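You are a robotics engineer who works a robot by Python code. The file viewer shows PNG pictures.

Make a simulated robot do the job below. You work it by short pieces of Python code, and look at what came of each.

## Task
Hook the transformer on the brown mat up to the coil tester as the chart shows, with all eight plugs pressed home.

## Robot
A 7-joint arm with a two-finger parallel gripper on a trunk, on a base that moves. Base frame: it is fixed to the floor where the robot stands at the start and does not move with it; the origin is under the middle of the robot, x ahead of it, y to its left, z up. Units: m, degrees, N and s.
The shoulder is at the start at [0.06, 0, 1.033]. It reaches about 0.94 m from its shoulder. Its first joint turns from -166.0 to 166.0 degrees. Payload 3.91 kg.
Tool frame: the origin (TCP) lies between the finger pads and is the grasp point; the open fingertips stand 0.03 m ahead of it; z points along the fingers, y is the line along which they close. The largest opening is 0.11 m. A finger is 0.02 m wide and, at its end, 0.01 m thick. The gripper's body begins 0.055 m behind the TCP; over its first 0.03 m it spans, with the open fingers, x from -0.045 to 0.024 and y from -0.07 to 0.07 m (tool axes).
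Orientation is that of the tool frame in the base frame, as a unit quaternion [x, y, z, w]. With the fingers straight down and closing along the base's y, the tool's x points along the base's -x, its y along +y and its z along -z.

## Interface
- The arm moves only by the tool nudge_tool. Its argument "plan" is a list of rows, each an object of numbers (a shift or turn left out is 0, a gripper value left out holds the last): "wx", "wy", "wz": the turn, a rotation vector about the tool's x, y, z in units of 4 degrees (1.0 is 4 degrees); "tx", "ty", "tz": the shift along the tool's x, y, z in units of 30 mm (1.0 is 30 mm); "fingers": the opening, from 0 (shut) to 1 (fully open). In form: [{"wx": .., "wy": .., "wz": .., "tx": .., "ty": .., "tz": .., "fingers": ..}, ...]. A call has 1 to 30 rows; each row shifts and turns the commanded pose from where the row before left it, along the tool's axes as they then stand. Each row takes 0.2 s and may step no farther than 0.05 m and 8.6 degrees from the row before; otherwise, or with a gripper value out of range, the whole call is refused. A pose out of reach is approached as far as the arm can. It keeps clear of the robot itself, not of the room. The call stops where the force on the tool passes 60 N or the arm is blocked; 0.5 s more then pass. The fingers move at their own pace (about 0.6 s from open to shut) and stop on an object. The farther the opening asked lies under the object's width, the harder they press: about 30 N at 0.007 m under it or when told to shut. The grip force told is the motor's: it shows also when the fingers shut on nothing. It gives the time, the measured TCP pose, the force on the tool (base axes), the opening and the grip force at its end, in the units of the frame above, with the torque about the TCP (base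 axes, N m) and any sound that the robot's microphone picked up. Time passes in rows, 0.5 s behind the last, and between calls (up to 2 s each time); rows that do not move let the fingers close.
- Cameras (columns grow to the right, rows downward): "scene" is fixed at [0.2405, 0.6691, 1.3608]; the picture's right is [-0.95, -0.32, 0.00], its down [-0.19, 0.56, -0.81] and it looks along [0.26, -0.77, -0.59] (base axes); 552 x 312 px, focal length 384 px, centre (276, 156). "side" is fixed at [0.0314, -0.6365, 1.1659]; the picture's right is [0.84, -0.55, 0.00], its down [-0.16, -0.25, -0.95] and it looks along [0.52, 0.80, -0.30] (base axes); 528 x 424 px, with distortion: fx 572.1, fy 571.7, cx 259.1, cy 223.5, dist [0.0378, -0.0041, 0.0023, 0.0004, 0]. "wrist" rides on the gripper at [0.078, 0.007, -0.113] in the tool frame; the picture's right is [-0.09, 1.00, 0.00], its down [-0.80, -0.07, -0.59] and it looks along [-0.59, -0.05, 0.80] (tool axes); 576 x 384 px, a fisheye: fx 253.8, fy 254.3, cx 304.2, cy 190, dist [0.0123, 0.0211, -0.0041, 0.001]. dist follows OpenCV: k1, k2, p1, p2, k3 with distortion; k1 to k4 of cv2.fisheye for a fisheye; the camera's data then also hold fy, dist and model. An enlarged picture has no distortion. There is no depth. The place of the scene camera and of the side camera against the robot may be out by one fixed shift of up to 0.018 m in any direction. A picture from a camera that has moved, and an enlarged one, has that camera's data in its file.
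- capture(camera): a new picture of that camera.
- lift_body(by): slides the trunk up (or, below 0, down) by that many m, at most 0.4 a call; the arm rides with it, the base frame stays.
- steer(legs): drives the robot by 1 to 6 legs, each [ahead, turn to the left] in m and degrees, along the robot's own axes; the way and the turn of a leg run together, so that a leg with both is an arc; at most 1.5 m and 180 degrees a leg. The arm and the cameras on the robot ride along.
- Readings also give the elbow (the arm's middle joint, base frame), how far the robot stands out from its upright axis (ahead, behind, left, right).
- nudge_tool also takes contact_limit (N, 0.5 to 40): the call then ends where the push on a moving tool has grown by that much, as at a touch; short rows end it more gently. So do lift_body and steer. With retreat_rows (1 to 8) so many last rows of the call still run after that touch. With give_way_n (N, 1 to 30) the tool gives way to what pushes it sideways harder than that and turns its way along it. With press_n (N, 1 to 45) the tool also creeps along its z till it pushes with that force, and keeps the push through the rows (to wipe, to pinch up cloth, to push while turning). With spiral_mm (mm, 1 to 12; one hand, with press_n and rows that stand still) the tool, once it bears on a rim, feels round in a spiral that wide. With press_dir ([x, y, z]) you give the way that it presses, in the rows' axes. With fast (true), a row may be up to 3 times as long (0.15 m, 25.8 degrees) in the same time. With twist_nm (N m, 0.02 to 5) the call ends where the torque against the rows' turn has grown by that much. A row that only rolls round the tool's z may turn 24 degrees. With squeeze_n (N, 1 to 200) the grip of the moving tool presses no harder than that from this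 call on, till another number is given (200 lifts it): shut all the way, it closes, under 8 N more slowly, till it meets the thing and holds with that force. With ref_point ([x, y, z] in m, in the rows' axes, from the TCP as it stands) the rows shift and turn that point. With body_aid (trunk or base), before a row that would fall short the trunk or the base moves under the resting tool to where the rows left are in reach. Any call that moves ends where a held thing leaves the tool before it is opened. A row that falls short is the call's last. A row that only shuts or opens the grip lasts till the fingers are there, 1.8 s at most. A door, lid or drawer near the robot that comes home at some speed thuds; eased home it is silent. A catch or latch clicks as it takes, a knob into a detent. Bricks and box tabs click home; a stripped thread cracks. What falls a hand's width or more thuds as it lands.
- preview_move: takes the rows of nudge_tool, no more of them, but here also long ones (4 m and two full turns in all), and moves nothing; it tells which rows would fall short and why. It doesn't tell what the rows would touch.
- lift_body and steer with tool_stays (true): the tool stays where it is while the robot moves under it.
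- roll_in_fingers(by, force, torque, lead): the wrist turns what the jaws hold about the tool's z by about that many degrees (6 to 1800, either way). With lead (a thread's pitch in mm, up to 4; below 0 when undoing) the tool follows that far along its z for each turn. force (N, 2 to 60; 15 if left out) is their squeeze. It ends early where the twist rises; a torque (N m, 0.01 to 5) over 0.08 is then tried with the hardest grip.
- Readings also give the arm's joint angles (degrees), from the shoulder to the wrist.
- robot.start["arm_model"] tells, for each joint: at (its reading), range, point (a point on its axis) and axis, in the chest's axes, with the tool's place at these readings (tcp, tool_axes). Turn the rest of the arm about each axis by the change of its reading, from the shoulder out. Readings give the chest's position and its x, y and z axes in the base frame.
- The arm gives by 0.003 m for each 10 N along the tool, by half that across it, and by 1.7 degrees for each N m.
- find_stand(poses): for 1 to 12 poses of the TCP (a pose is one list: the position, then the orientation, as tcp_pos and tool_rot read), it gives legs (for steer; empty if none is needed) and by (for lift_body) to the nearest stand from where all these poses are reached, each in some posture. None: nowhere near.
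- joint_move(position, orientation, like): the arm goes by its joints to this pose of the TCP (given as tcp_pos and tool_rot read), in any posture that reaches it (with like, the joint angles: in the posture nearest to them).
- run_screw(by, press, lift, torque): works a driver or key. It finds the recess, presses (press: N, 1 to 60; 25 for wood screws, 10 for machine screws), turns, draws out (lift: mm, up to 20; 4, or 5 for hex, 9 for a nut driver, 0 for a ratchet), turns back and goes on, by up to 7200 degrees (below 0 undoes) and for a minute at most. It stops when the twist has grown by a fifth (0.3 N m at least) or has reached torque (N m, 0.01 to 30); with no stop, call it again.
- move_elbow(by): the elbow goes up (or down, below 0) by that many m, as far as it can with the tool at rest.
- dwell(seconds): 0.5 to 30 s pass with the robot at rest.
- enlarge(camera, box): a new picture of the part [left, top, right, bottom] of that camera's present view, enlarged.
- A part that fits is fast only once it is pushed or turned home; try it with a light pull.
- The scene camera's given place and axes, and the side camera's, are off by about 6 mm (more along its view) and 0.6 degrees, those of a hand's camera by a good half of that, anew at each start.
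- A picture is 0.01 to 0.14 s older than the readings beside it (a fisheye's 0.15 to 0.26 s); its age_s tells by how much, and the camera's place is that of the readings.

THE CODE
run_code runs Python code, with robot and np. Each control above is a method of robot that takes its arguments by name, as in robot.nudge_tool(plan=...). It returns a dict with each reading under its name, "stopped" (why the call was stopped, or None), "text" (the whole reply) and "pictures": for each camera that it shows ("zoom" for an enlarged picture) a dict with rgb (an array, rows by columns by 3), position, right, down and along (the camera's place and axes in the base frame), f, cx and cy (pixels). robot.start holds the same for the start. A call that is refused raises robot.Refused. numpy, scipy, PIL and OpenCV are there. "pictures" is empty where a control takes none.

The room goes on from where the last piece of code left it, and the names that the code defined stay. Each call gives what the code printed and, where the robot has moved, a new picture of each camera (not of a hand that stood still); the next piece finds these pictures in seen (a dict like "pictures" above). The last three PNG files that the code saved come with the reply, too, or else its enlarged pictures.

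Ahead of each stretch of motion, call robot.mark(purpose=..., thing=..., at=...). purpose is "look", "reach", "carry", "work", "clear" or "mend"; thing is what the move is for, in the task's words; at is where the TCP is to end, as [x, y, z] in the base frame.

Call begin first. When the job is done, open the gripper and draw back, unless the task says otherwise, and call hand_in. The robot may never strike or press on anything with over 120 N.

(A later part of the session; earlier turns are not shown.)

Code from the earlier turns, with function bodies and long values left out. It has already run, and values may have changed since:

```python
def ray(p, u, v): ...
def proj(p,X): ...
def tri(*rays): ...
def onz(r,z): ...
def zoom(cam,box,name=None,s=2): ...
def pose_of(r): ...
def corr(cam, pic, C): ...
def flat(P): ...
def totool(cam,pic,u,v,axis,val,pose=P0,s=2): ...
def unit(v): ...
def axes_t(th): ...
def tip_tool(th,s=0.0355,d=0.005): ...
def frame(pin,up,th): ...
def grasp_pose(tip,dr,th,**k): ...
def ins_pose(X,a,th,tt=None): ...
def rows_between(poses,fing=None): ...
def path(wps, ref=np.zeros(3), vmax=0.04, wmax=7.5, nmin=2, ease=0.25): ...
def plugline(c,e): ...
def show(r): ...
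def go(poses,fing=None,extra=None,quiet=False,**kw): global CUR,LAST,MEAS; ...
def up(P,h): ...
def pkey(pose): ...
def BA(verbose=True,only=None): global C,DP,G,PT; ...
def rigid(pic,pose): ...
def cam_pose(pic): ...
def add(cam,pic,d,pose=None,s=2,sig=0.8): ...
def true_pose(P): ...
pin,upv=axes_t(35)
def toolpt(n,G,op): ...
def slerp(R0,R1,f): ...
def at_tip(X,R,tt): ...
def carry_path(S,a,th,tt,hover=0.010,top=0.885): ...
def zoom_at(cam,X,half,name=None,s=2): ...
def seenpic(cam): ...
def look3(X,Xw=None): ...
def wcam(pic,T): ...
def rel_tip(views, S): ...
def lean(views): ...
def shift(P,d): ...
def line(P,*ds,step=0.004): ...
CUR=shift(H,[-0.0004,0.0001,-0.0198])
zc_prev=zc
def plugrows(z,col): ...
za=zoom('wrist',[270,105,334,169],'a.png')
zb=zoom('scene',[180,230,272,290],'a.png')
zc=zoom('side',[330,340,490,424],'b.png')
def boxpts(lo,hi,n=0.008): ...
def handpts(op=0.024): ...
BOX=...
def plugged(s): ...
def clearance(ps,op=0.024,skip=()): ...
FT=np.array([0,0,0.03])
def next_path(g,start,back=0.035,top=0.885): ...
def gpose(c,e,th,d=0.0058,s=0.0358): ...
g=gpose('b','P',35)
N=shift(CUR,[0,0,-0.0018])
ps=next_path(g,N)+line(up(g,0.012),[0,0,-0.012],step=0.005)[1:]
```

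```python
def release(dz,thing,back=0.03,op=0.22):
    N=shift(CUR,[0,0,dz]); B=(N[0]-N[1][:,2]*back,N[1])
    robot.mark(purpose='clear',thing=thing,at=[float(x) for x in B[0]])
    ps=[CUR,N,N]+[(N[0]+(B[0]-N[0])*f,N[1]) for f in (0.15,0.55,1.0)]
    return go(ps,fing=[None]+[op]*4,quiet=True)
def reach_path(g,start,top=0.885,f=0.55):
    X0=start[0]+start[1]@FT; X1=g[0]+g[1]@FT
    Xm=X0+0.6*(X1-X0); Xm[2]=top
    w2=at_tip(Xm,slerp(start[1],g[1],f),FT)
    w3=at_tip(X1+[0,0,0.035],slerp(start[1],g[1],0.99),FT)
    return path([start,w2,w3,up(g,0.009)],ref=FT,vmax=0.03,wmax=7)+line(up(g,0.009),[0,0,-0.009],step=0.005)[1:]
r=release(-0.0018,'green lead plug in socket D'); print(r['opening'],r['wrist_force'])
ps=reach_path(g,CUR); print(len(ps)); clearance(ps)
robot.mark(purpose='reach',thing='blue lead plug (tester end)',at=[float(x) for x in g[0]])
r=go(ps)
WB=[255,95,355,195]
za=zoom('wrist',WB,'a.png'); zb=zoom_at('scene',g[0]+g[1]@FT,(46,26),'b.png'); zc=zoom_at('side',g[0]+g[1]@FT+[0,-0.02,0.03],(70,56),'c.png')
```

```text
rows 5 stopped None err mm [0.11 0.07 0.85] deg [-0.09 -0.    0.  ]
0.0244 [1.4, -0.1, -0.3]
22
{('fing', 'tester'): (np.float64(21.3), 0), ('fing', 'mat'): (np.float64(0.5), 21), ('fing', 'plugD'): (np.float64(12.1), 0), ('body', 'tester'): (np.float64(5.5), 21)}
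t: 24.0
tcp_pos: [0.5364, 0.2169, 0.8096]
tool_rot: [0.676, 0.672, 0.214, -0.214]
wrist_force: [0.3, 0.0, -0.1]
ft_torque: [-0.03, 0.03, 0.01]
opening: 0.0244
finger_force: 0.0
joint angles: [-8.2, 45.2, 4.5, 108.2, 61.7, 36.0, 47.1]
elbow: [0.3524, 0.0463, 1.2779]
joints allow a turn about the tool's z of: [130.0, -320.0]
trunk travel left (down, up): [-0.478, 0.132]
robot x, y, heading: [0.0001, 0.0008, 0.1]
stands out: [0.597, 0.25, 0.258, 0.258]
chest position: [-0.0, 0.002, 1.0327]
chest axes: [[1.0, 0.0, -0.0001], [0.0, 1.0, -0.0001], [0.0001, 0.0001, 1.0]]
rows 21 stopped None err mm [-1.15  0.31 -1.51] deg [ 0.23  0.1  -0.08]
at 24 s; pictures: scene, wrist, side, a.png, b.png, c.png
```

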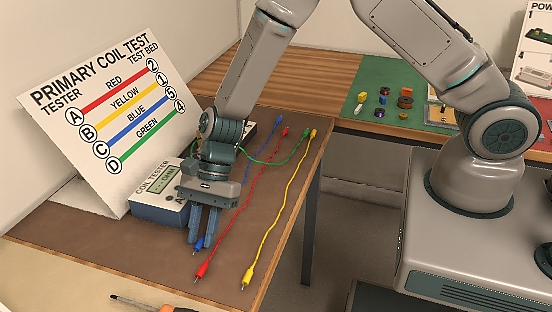

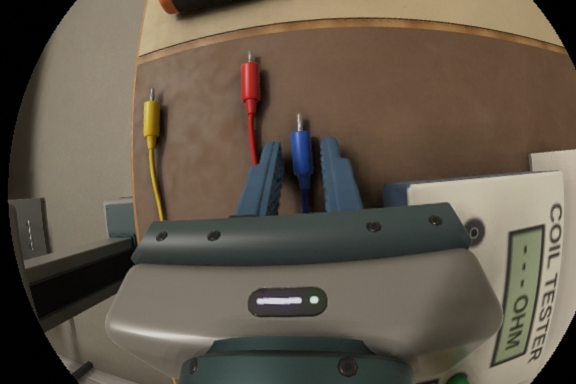

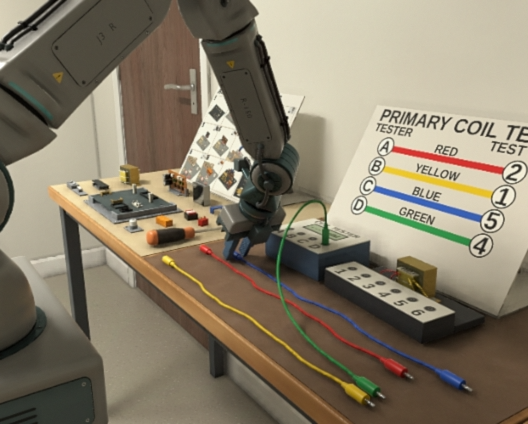

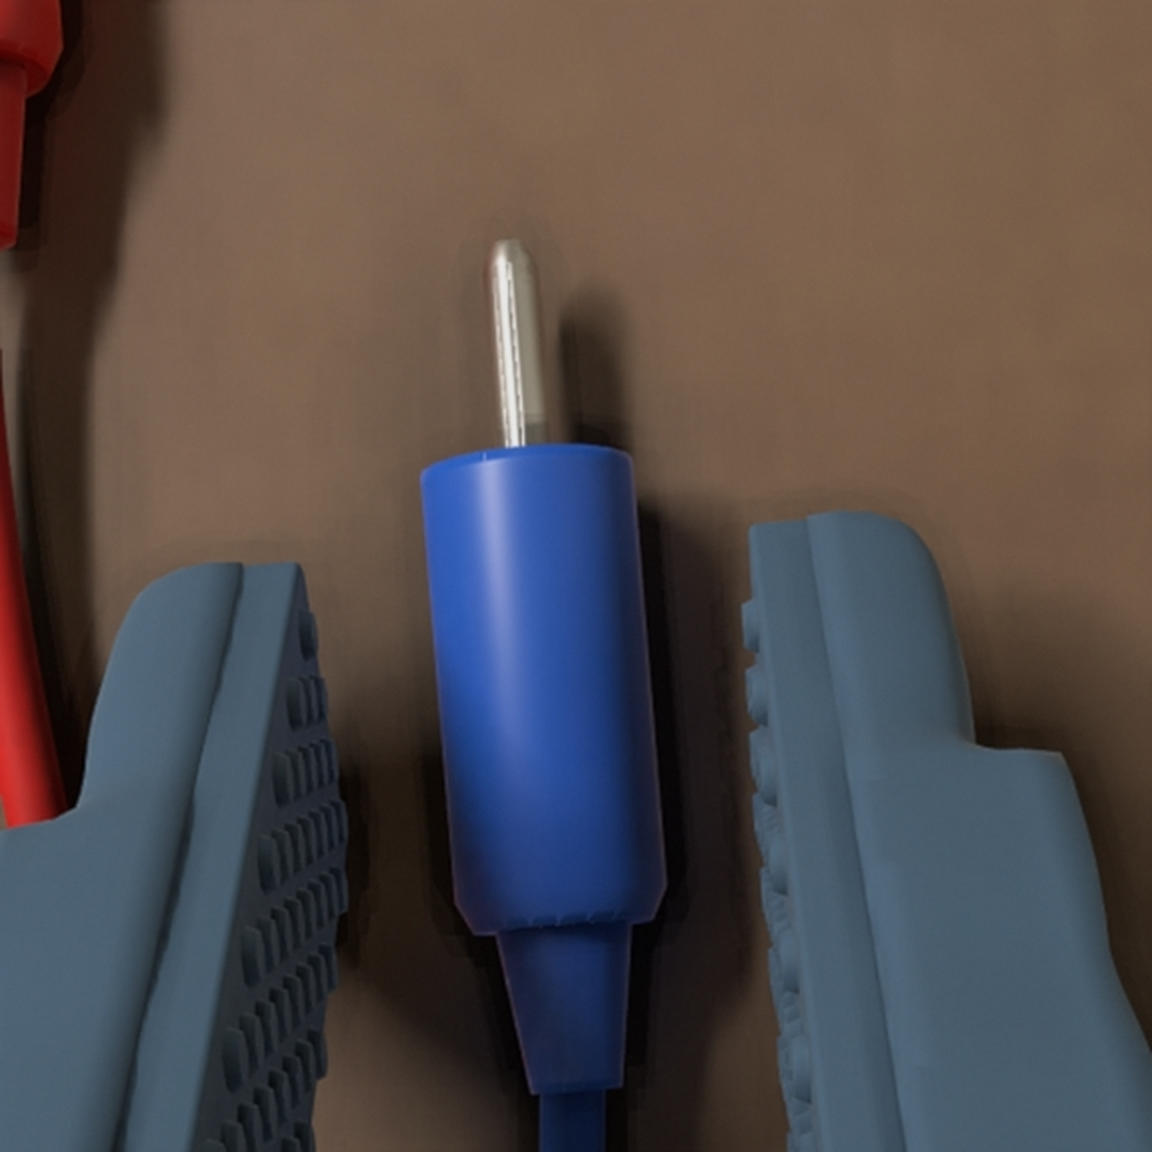

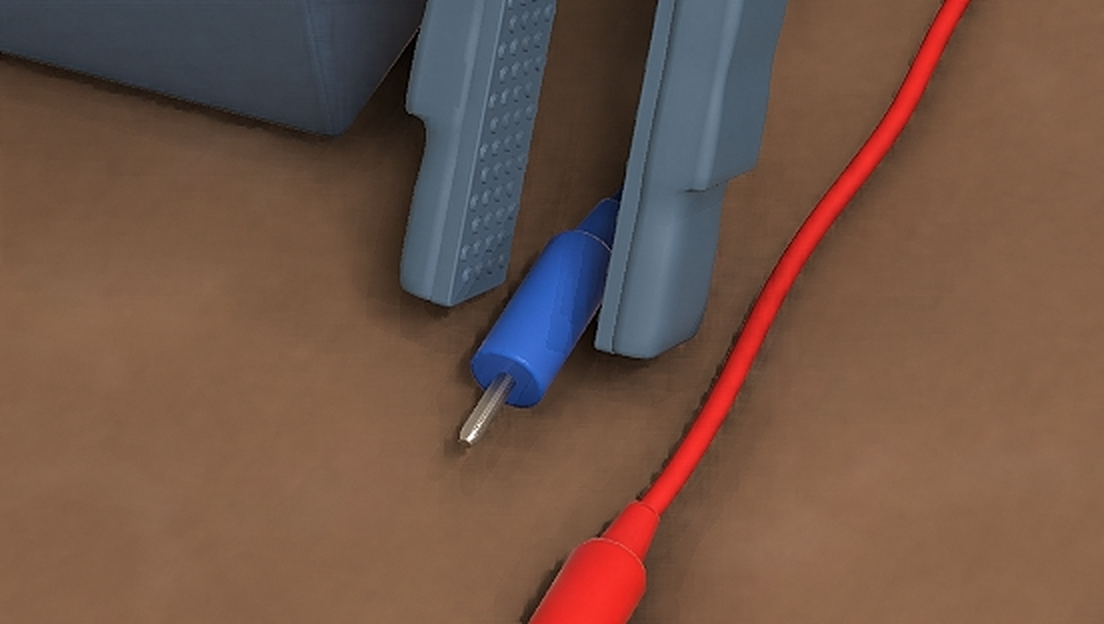

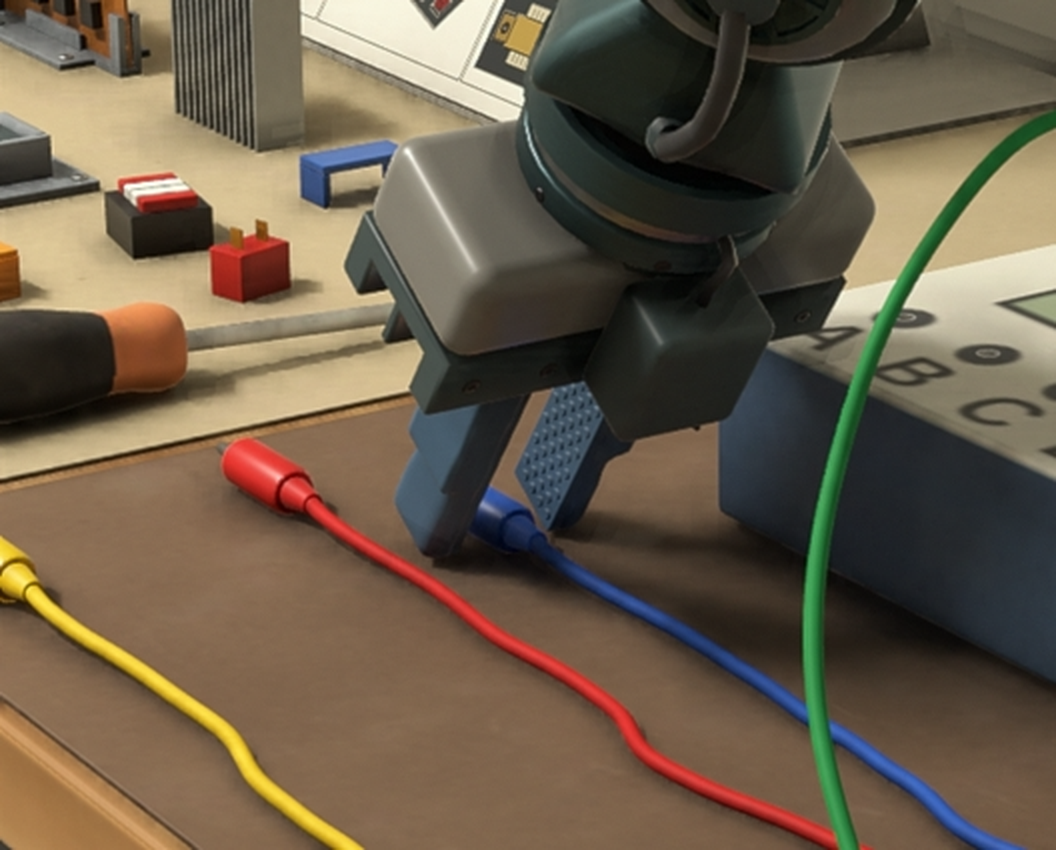

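```python
def close():
    return go([CUR,CUR],fing=[0.0],quiet=True)
r=close(); print(r['opening'],r['finger_force'],r['wrist_force'],r['t'])
TT35=np.array([0.0220,0.0002,0.0448])
def carry_path(S,a,th,tt,hover=0.010,top=0.89,lift=0.05):
    hv=ins_pose(S+[0,0,hover],a,th,tt); X0=CUR[0]+CUR[1]@tt; X1=S+[0,0,hover]
    w1=at_tip(X0+0.04*(X1-X0)*[1,1,0]+[0,0,lift],slerp(CUR[1],hv[1],0.08),tt)
    Xm=X0+0.45*(X1-X0); Xm[2]=top
    w2=at_tip(Xm,slerp(CUR[1],hv[1],0.6),tt)
    w3=at_tip(X1-0.07*(X1-X0)*[1,1,0]+[0,0,0.018],slerp(CUR[1],hv[1],0.98),tt)
    return path([CUR,w1,w2,w3,hv],ref=tt,vmax=0.03,wmax=7),hv
def tipclear(ps,tt):
    W=np.array([p+R@tt for p,R in ps]); o={}
    for b,(lo,hi) in BOX.items():
        d=np.linalg.norm(np.maximum(0,np.maximum(np.array(lo)-W,W-np.array(hi))),axis=1); 
        if d.min()<0.03: o[b]=(round(d.min()*1000,1),int(d.argmin()))
    print('tip',o)
ps,hv=carry_path(PT['C'],[0,1,0],35,TT35,top=0.875)
print(len(ps)); clearance(ps,0.012); tipclear(ps,TT35)
za=zoom('wrist',WB,'a.png')
```

```text
rows 1 stopped None err mm [-0.75  0.11 -1.51] deg [ 0.23  0.1  -0.08]
0.0114 30.3 [0.2, -0.3, 0.2] 24.6
20
{('fing', 'mat'): (np.float64(0.5), 0), ('fing', 'plugD'): (np.float64(21.6), 19), ('body', 'tester'): (np.float64(5.5), 0)}
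tip {'tester': (np.float64(9.7), 19), 'mat': (np.float64(6.7), 0), 'plugD': (np.float64(27.1), 19)}
at 25 s; pictures: scene, wrist, side, a.png
```

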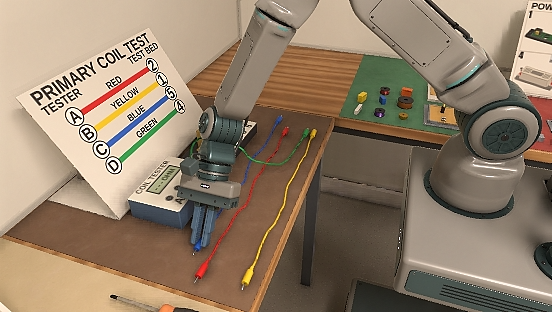

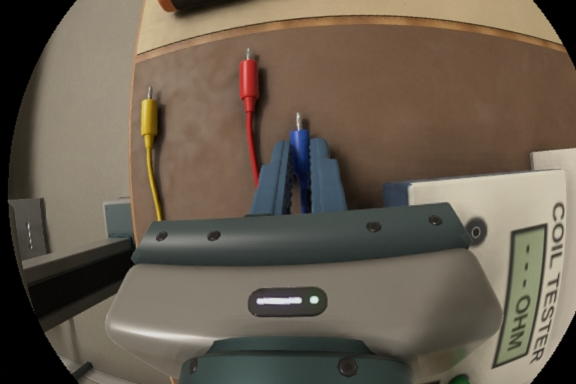

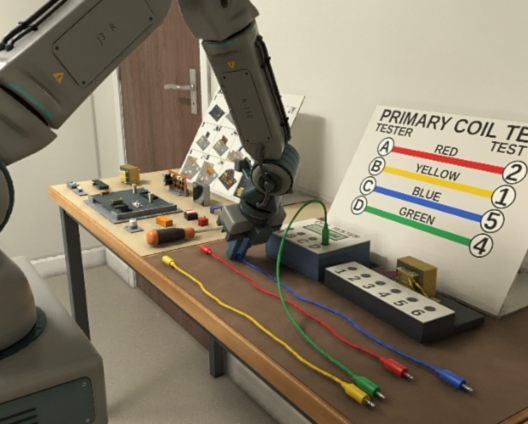

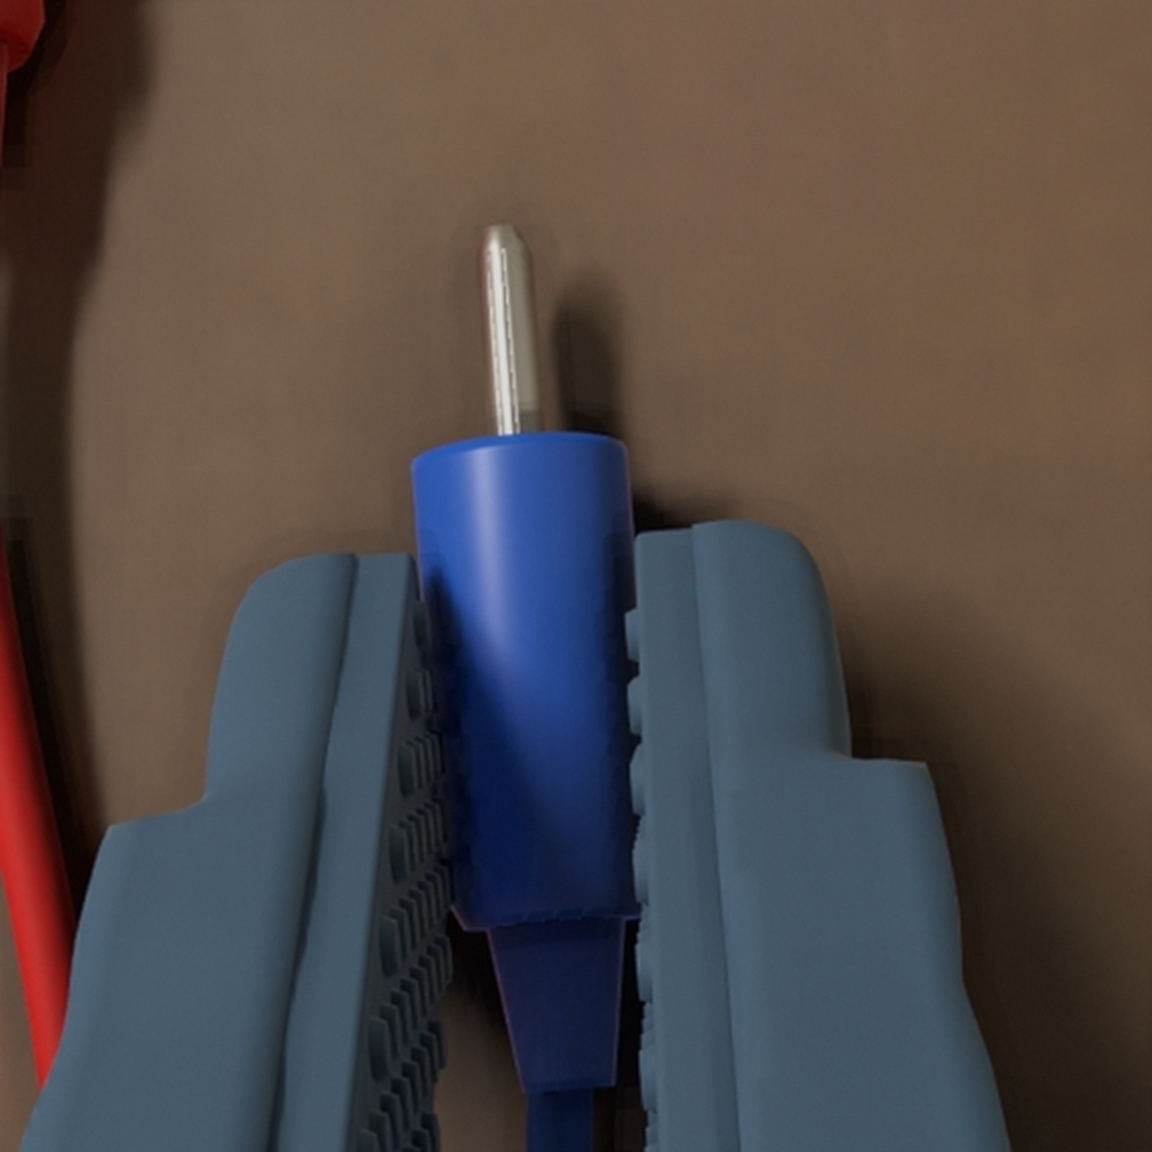

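```python
tt=TT35+0.0007*pin
ps,hv=carry_path(PT['C'],[0,1,0],35,tt,top=0.875)
robot.mark(purpose='carry',thing='blue lead plug to tester socket C',at=[float(x) for x in hv[0]])
r=go(ps,extra=[{}])
def look2(S):
    return zoom('wrist',[250,88,354,192],'a.png'),zoom_at('scene',S+[0,0,0.02],(46,26),'b.png'),zoom_at('side',S+[0,0,0.02],(44,35),'c.png')
za,zb,zc=look2(PT['C'])
```

```text
t: 28.7
tcp_pos: [0.6289, 0.1366, 0.8899]
tool_rot: [0.627, 0.627, -0.325, 0.329]
wrist_force: [0.4, 0.0, -0.4]
ft_torque: [0.02, -0.01, 0.0]
opening: 0.0114
finger_force: 29.7
joint angles: [-50.5, 67.5, -44.3, 68.8, -10.3, 75.9, 115.6]
elbow: [0.3093, 0.2622, 1.1546]
joints allow a turn about the tool's z of: [90.0, -310.0]
trunk travel left (down, up): [-0.478, 0.132]
robot x, y, heading: [0.0001, 0.0008, 0.1]
stands out: [0.685, 0.25, 0.367, 0.258]
chest position: [-0.0, 0.0022, 1.0328]
chest axes: [[1.0, 0.0, -0.0001], [0.0, 1.0, -0.0003], [0.0001, 0.0003, 1.0]]
rows 20 stopped None err mm [-0.33 -0.56 -0.73] deg [-0.09 -0.29  0.15]
at 29 s; pictures: scene, wrist, side, a.png, b.png, c.png
```

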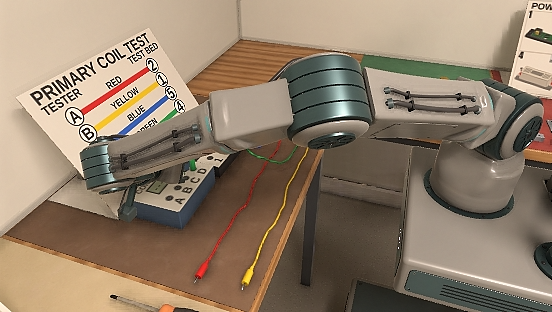

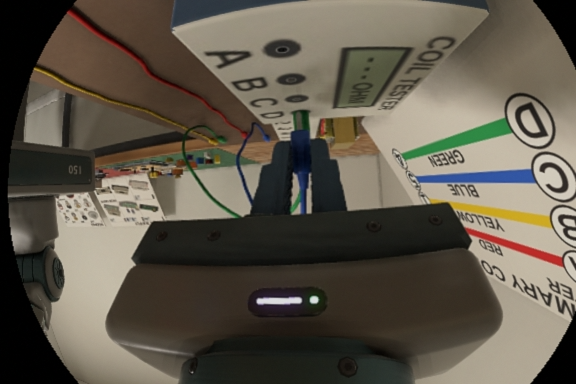

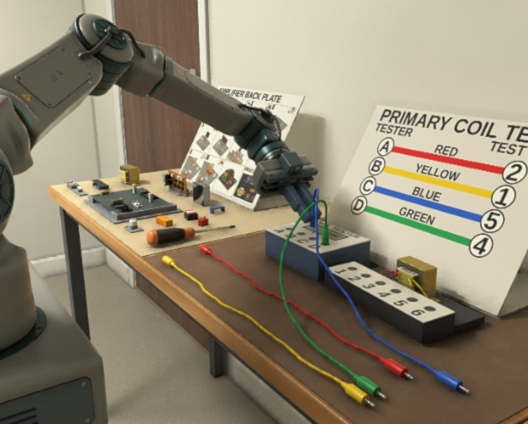

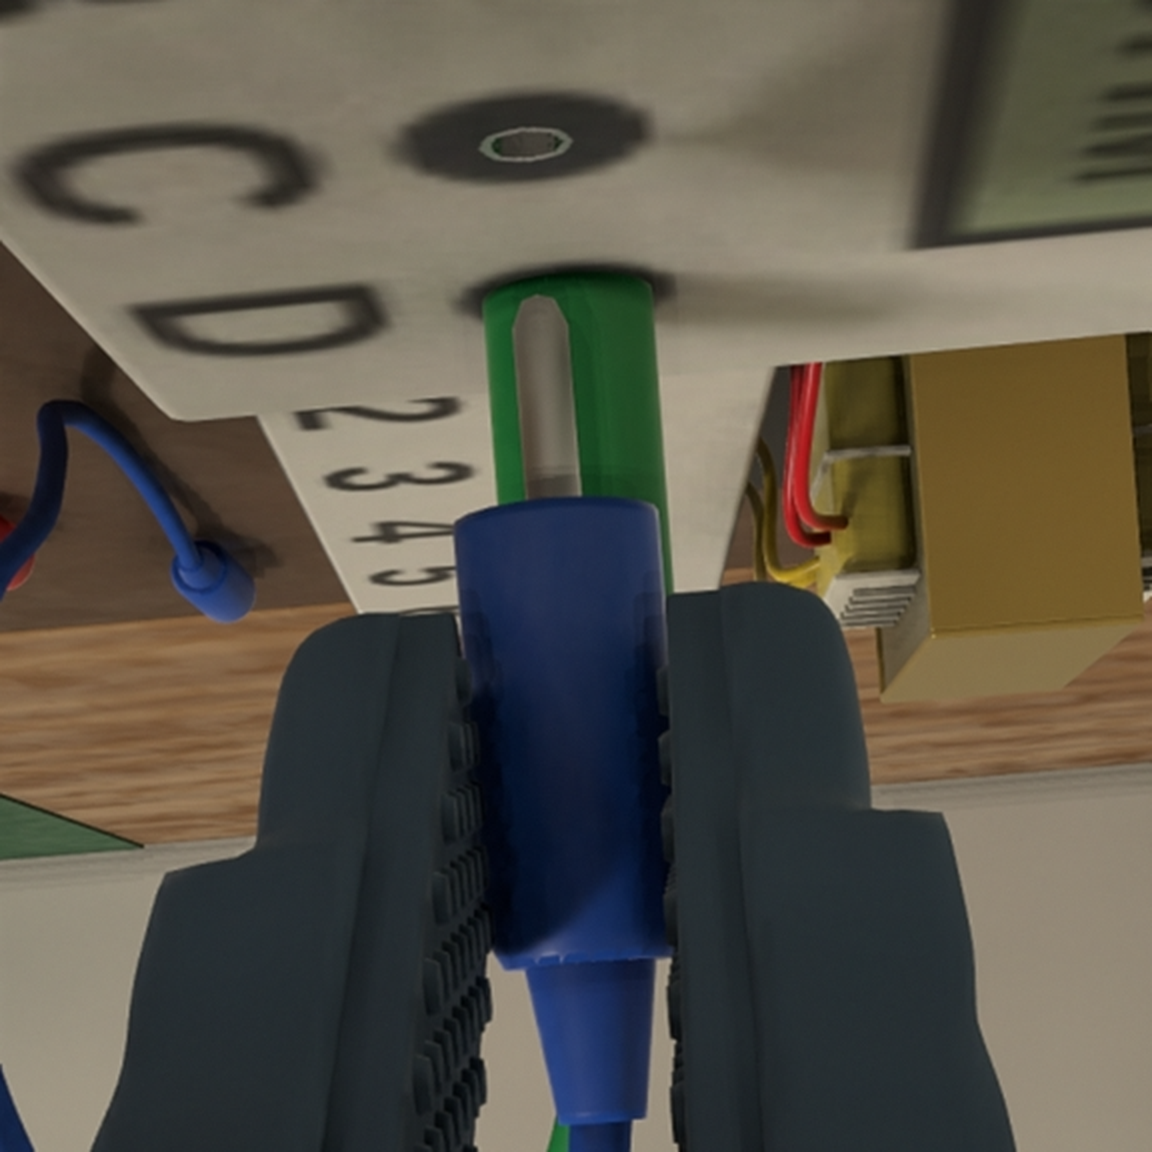

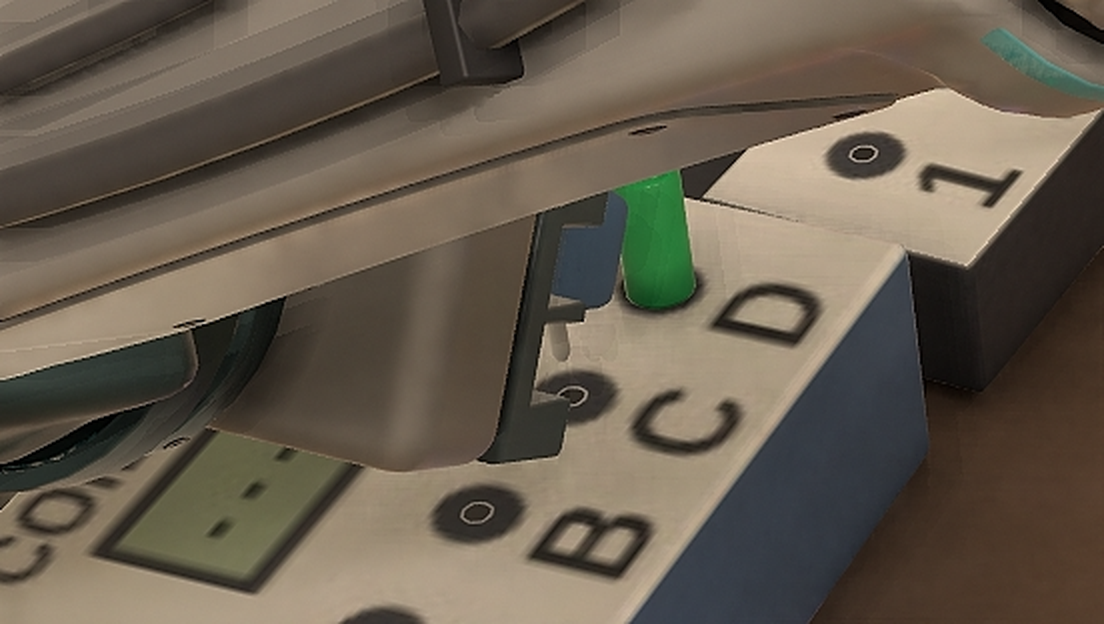

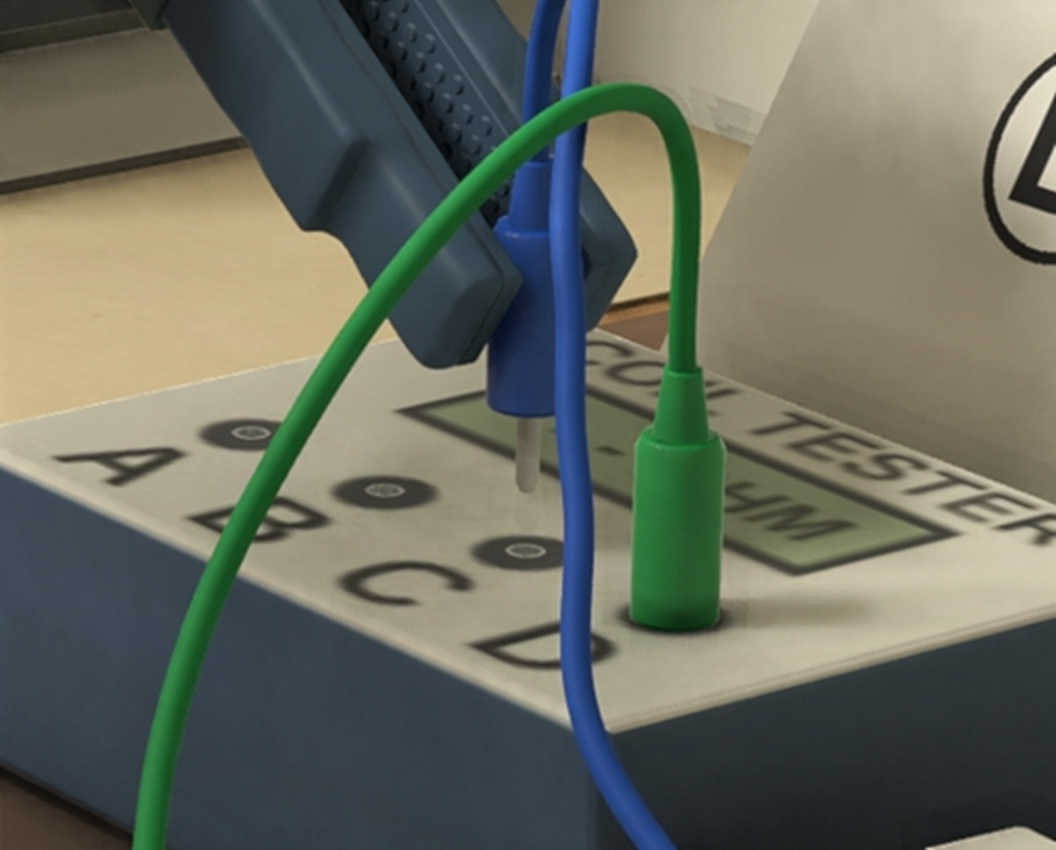

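```python
def measure(S,w,s,c=None,wr=None,sr=None,cr=None):
    # w,s,c: (tip uv, socket uv); wr,sr,cr: uv of a point high on the plug's axis
    qw=wcam(za,MEAS); qs=corr('side',zc,C); qc=corr('scene',zb,C)
    views=[(q,)+v for q,v in ((qw,w),(qs,s),(qc,c)) if v is not None]
    X,e=rel_tip(views,S); print('offset mm',np.round((X-S)*1000,2),'res',np.round(np.array(e)*1000,2))
    if len(views)==3:
        for k in range(3): print('   without',k,np.round((rel_tip(views[:k]+views[k+1:],S)[0]-S)*1000,2))
    lv=[(q,v[0],h) for q,v,h in ((qw,w,wr),(qs,s,sr),(qc,c,cr)) if h is not None]
    ax=None
    if len(lv)>=2: ax=lean(lv); print('lean deg',np.round(np.degrees(ax[:2]),2))
    print('tip in tool (cmd)',CUR[1].T@(X-CUR[0]))
    return X-S,ax
off,ax=measure(PT['C'],((538,297),(525,144)),((526,492),(525,550)),((562,359),(572,396)),wr=(603,1120),sr=(537,162))
za2=zoom('wrist',[250,88,354,192],'a.png')
print(np.abs(za2['rgb'].astype(float)-za['rgb']).mean())
```

```text
offset mm [0.19 0.45 9.2 ] res [0.39 0.24 0.26]
   without 0 [0.36 0.53 8.92]
   without 1 [0.02 1.13 9.66]
   without 2 [-0.05 -0.14  9.29]
lean deg [ 0.01 -0.71]
tip in tool (cmd) [0.0235 0.0004 0.0453]
7.142121993955762
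at 29 s; pictures: a.png
```

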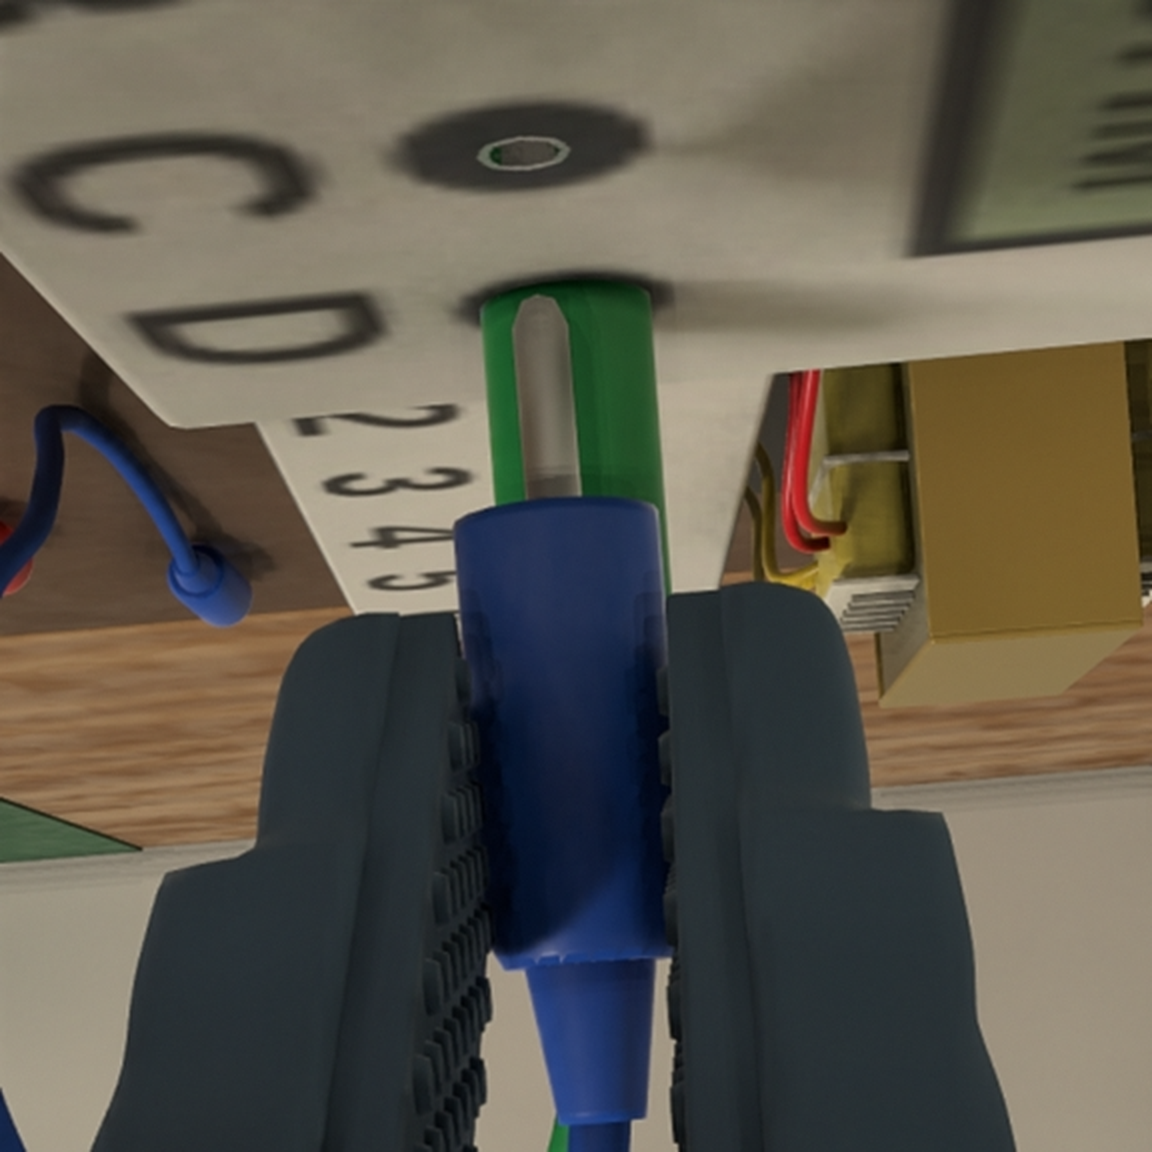

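```python
def insert(off,a,thing,over=0.0072,pull=0.0013):
    a=np.array(a,float); H=CUR; d=-np.array(off)*[1,1,0]; zh=-(off[2]+0.014)
    robot.mark(purpose='work',thing=thing,at=[float(x) for x in H[0]+d+[0,0,zh]])
    r=go(line(H,d+[0,0,-off[2]*0.6],d+[0,0,-off[2]-0.006],step=0.0045),contact_limit=5,quiet=True)
    print('entry',r['wrist_force'])
    if r['stopped']: print(r['text']); return None
    home=shift(H,d+[0,0,zh]); deep=home[0]+[0,0,-over]-a*0.0010
    r=go(line(CUR,deep-CUR[0],step=0.003),extra=[{},{}],contact_limit=30,quiet=True)
    print('press',r.get('mean force'),[l for l in r['text'].split('\n') if 'heard' in l])
    if r['stopped']: print(r['text']); return None
    return home
def pulltest(home,pull=0.0013):
    r=go(line(CUR,home[0]+[0,0,pull]-CUR[0],step=0.003),extra=[{},{}],quiet=True)
    print('pull',r.get('mean force'),[l for l in r['text'].split('\n') if 'heard' in l])
home=insert(np.array([0.0002,0.0002,0.0088]),[0,1,0],'blue lead plug into tester socket C')
z1=zoom('wrist',[270,105,334,169],'a.png')
if home is not None:
    pulltest(home)
z2=zoom('wrist',[270,105,334,169],'b.png'); zc=zoom_at('side',PT['C']+[0,0,0.02],(44,35),'c.png')
```

```text
rows 5 stopped None err mm [ 0.67 -0.66  0.87] deg [-0.16 -0.36  0.19]
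entry [-0.6, -0.6, 3.6]
rows 8 stopped None err mm [-0.13  0.84  5.67] deg [-0.67 -0.36  0.01]
press [-0.95, 1.81, 16.79] ['heard: snap']
rows 5 stopped None err mm [-0.23 -0.56 -2.43] deg [ 0.2  -0.36  0.19]
pull [2.51, 0.29, -1.81] []
at 33 s; pictures: scene, wrist, side, a.png, b.png, c.png
```

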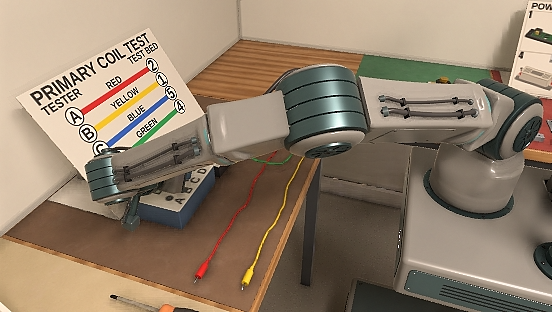

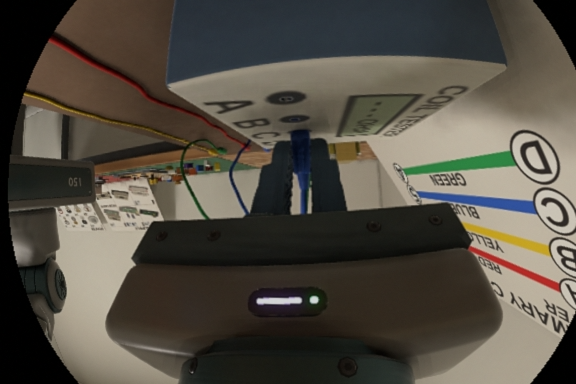

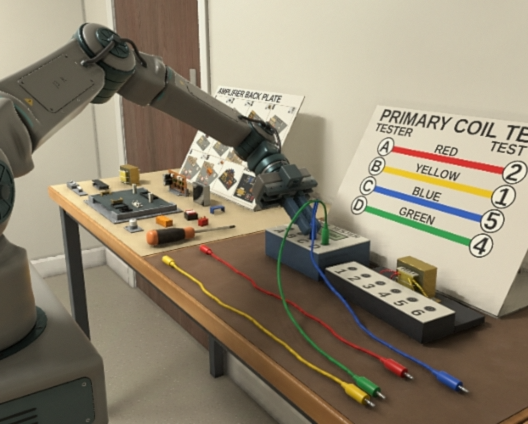

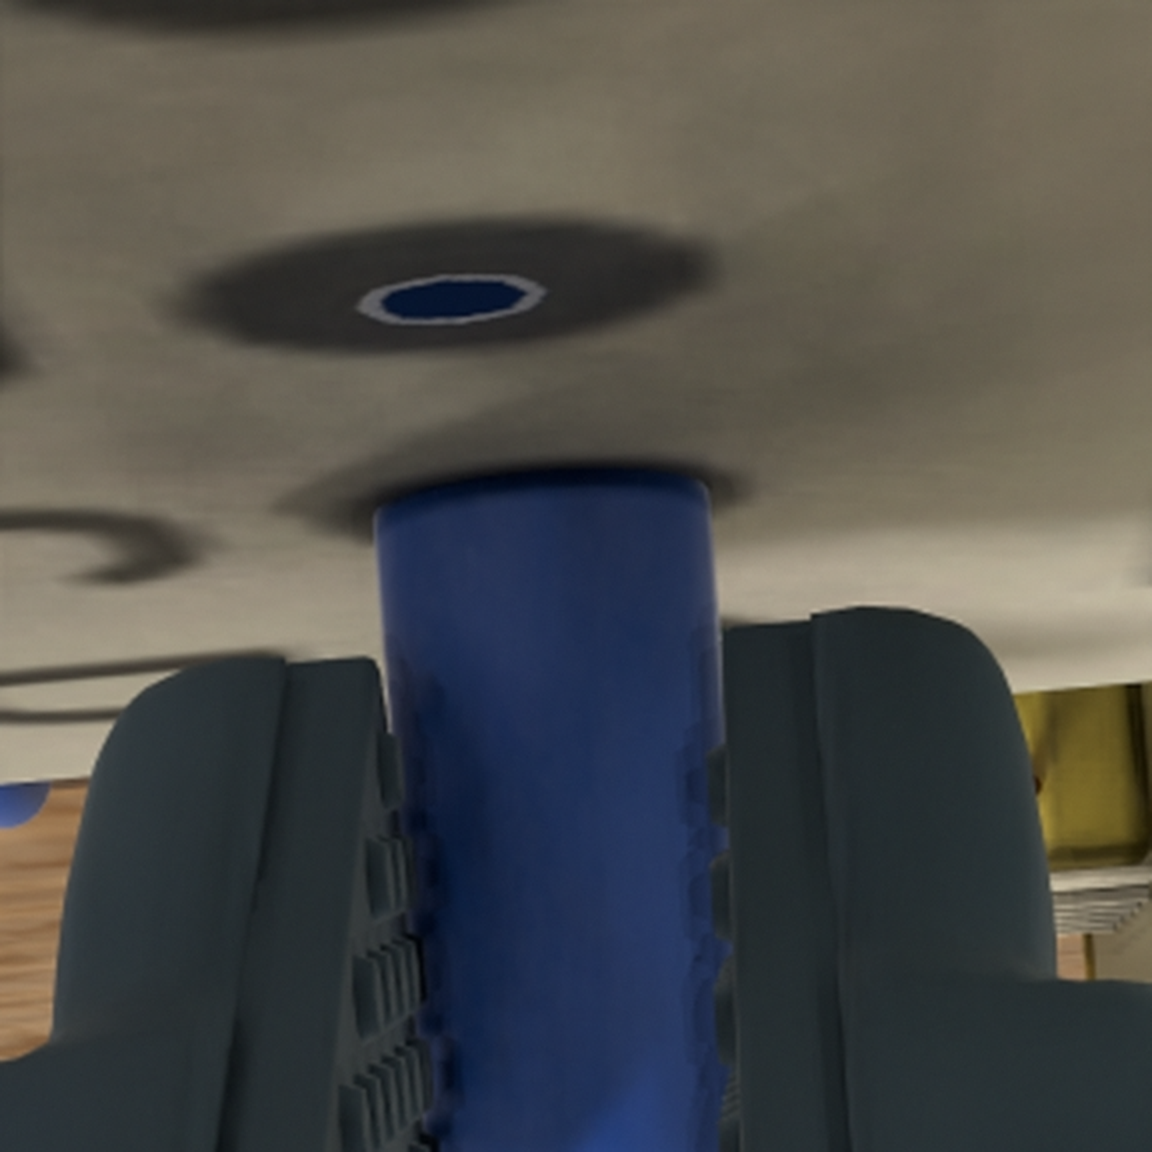

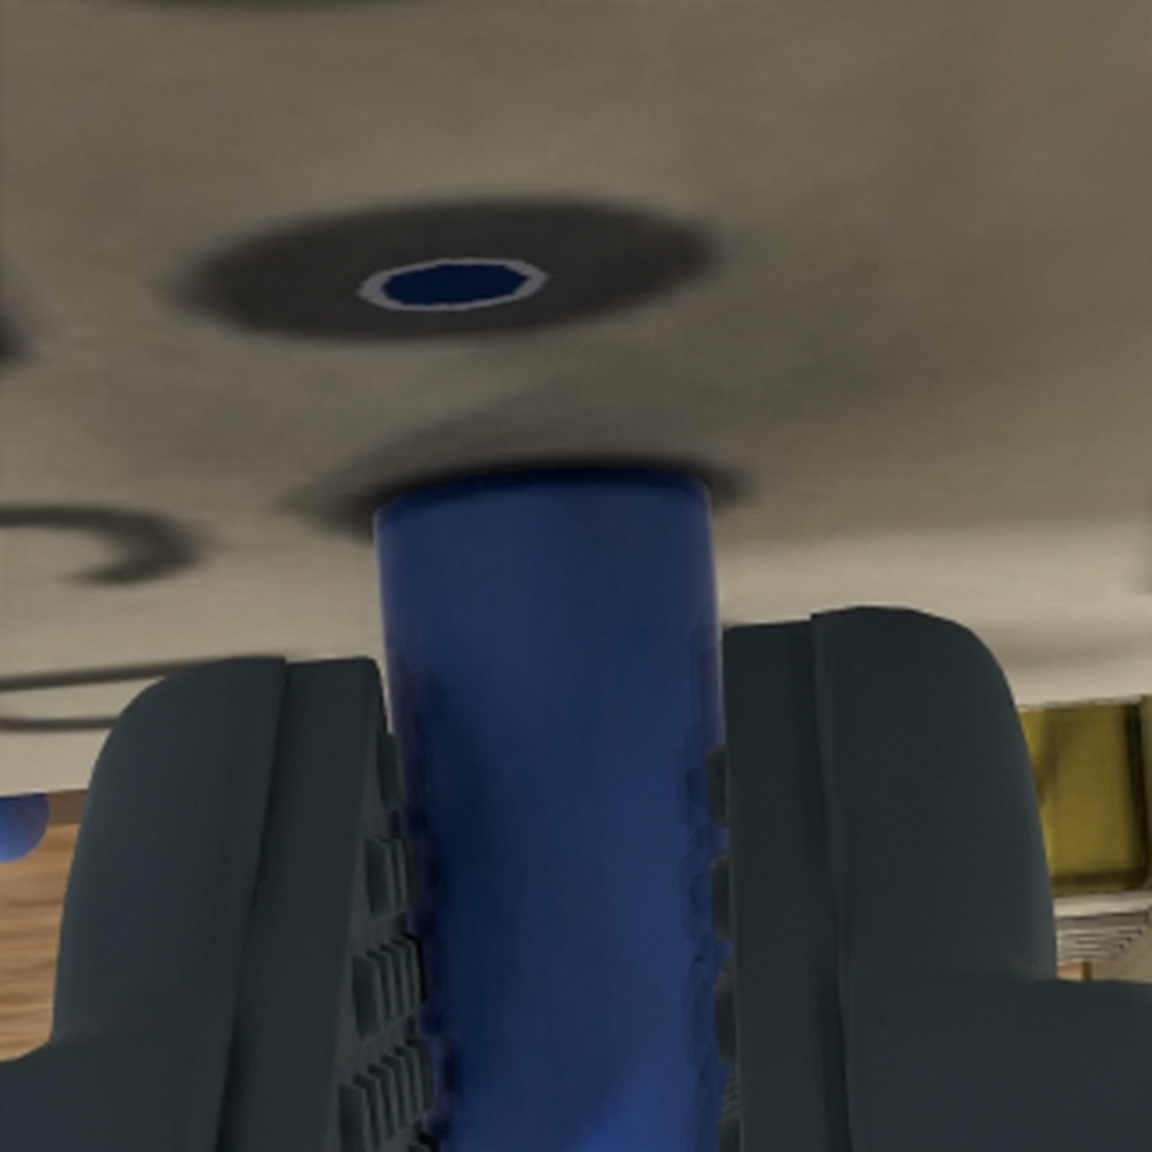

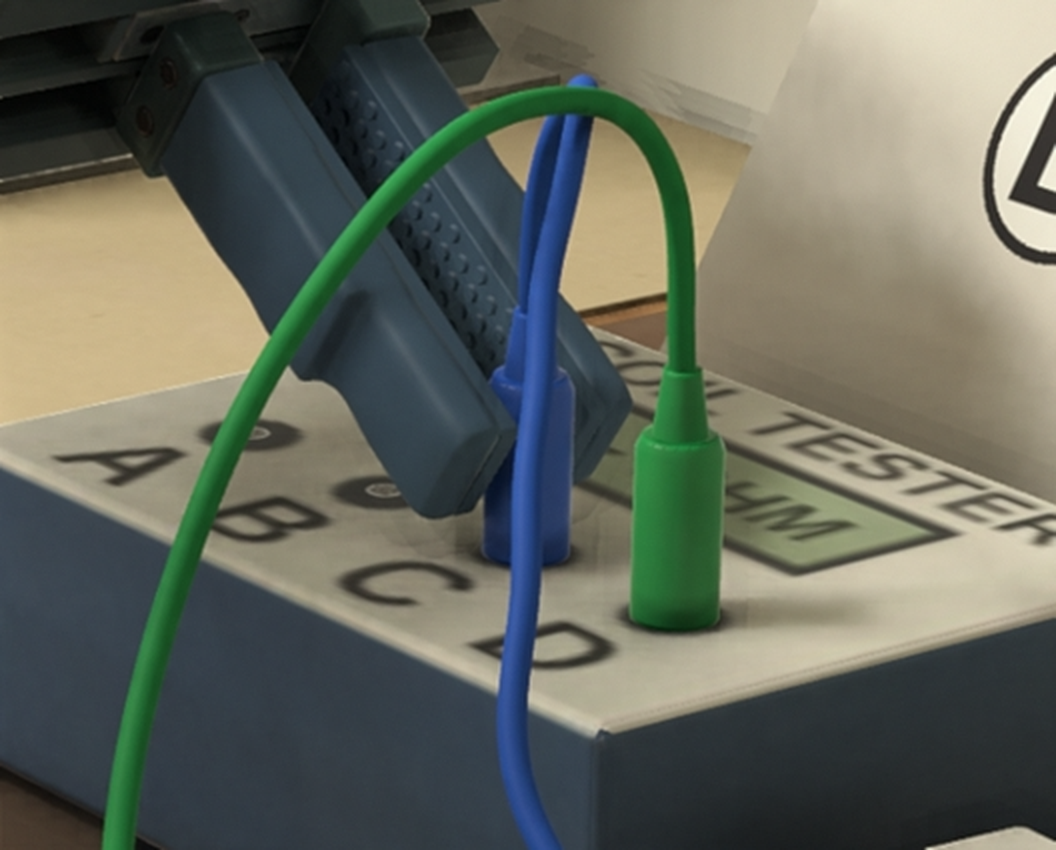

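```python
plugged('C')
g=gpose('y','P',35); print(g[0],plugline('y','P'))
r=release(-0.0010,'blue lead plug in socket C'); print(r['opening'],r['wrist_force'])
ps=reach_path(g,CUR,top=0.875); print(len(ps)); clearance(ps)
robot.mark(purpose='reach',thing='yellow lead plug (tester end)',at=[float(x) for x in g[0]])
r=go(ps)
za=zoom('wrist',WB,'a.png'); zb=zoom_at('scene',g[0]+g[1]@FT,(46,26),'b.png'); zc=zoom('side',[230,180,440,424],'c.png')
```

```text
[0.4201 0.257  0.8111] (array([0.4203, 0.3018, 0.7863]), array([ 0.0046,  1.    , -0.0067]))
rows 5 stopped None err mm [-0.33 -0.74 -1.04] deg [ 0.09 -0.04 -0.07]
0.0242 [0.0, 0.1, 0.4]
22
{('fing', 'tester'): (np.float64(23.4), 0), ('fing', 'mat'): (np.float64(0.5), 21), ('fing', 'plugC'): (np.float64(12.1), 0)}
t: 39.7
tcp_pos: [0.4212, 0.256, 0.8101]
tool_rot: [0.676, 0.673, 0.212, -0.213]
wrist_force: [0.6, 0.5, 0.0]
ft_torque: [-0.01, 0.01, -0.01]
opening: 0.0242
finger_force: 0.0
joint angles: [-9.4, 39.1, 13.5, 127.7, 86.5, 24.4, 25.7]
elbow: [0.3218, 0.0521, 1.3074]
joints allow a turn about the tool's z of: [140.0, -350.0]
trunk travel left (down, up): [-0.478, 0.132]
robot x, y, heading: [0.0001, 0.0008, 0.1]
stands out: [0.477, 0.25, 0.282, 0.258]
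chest position: [-0.0003, -0.0007, 1.033]
chest axes: [[1.0, 0.0, 0.0], [0.0, 1.0, -0.0001], [0.0, 0.0001, 1.0]]
rows 21 stopped None err mm [ 1.13 -1.03 -1.01] deg [-0.03  0.15  0.06]
at 40 s; pictures: scene, wrist, side, a.png, b.png, c.png
```

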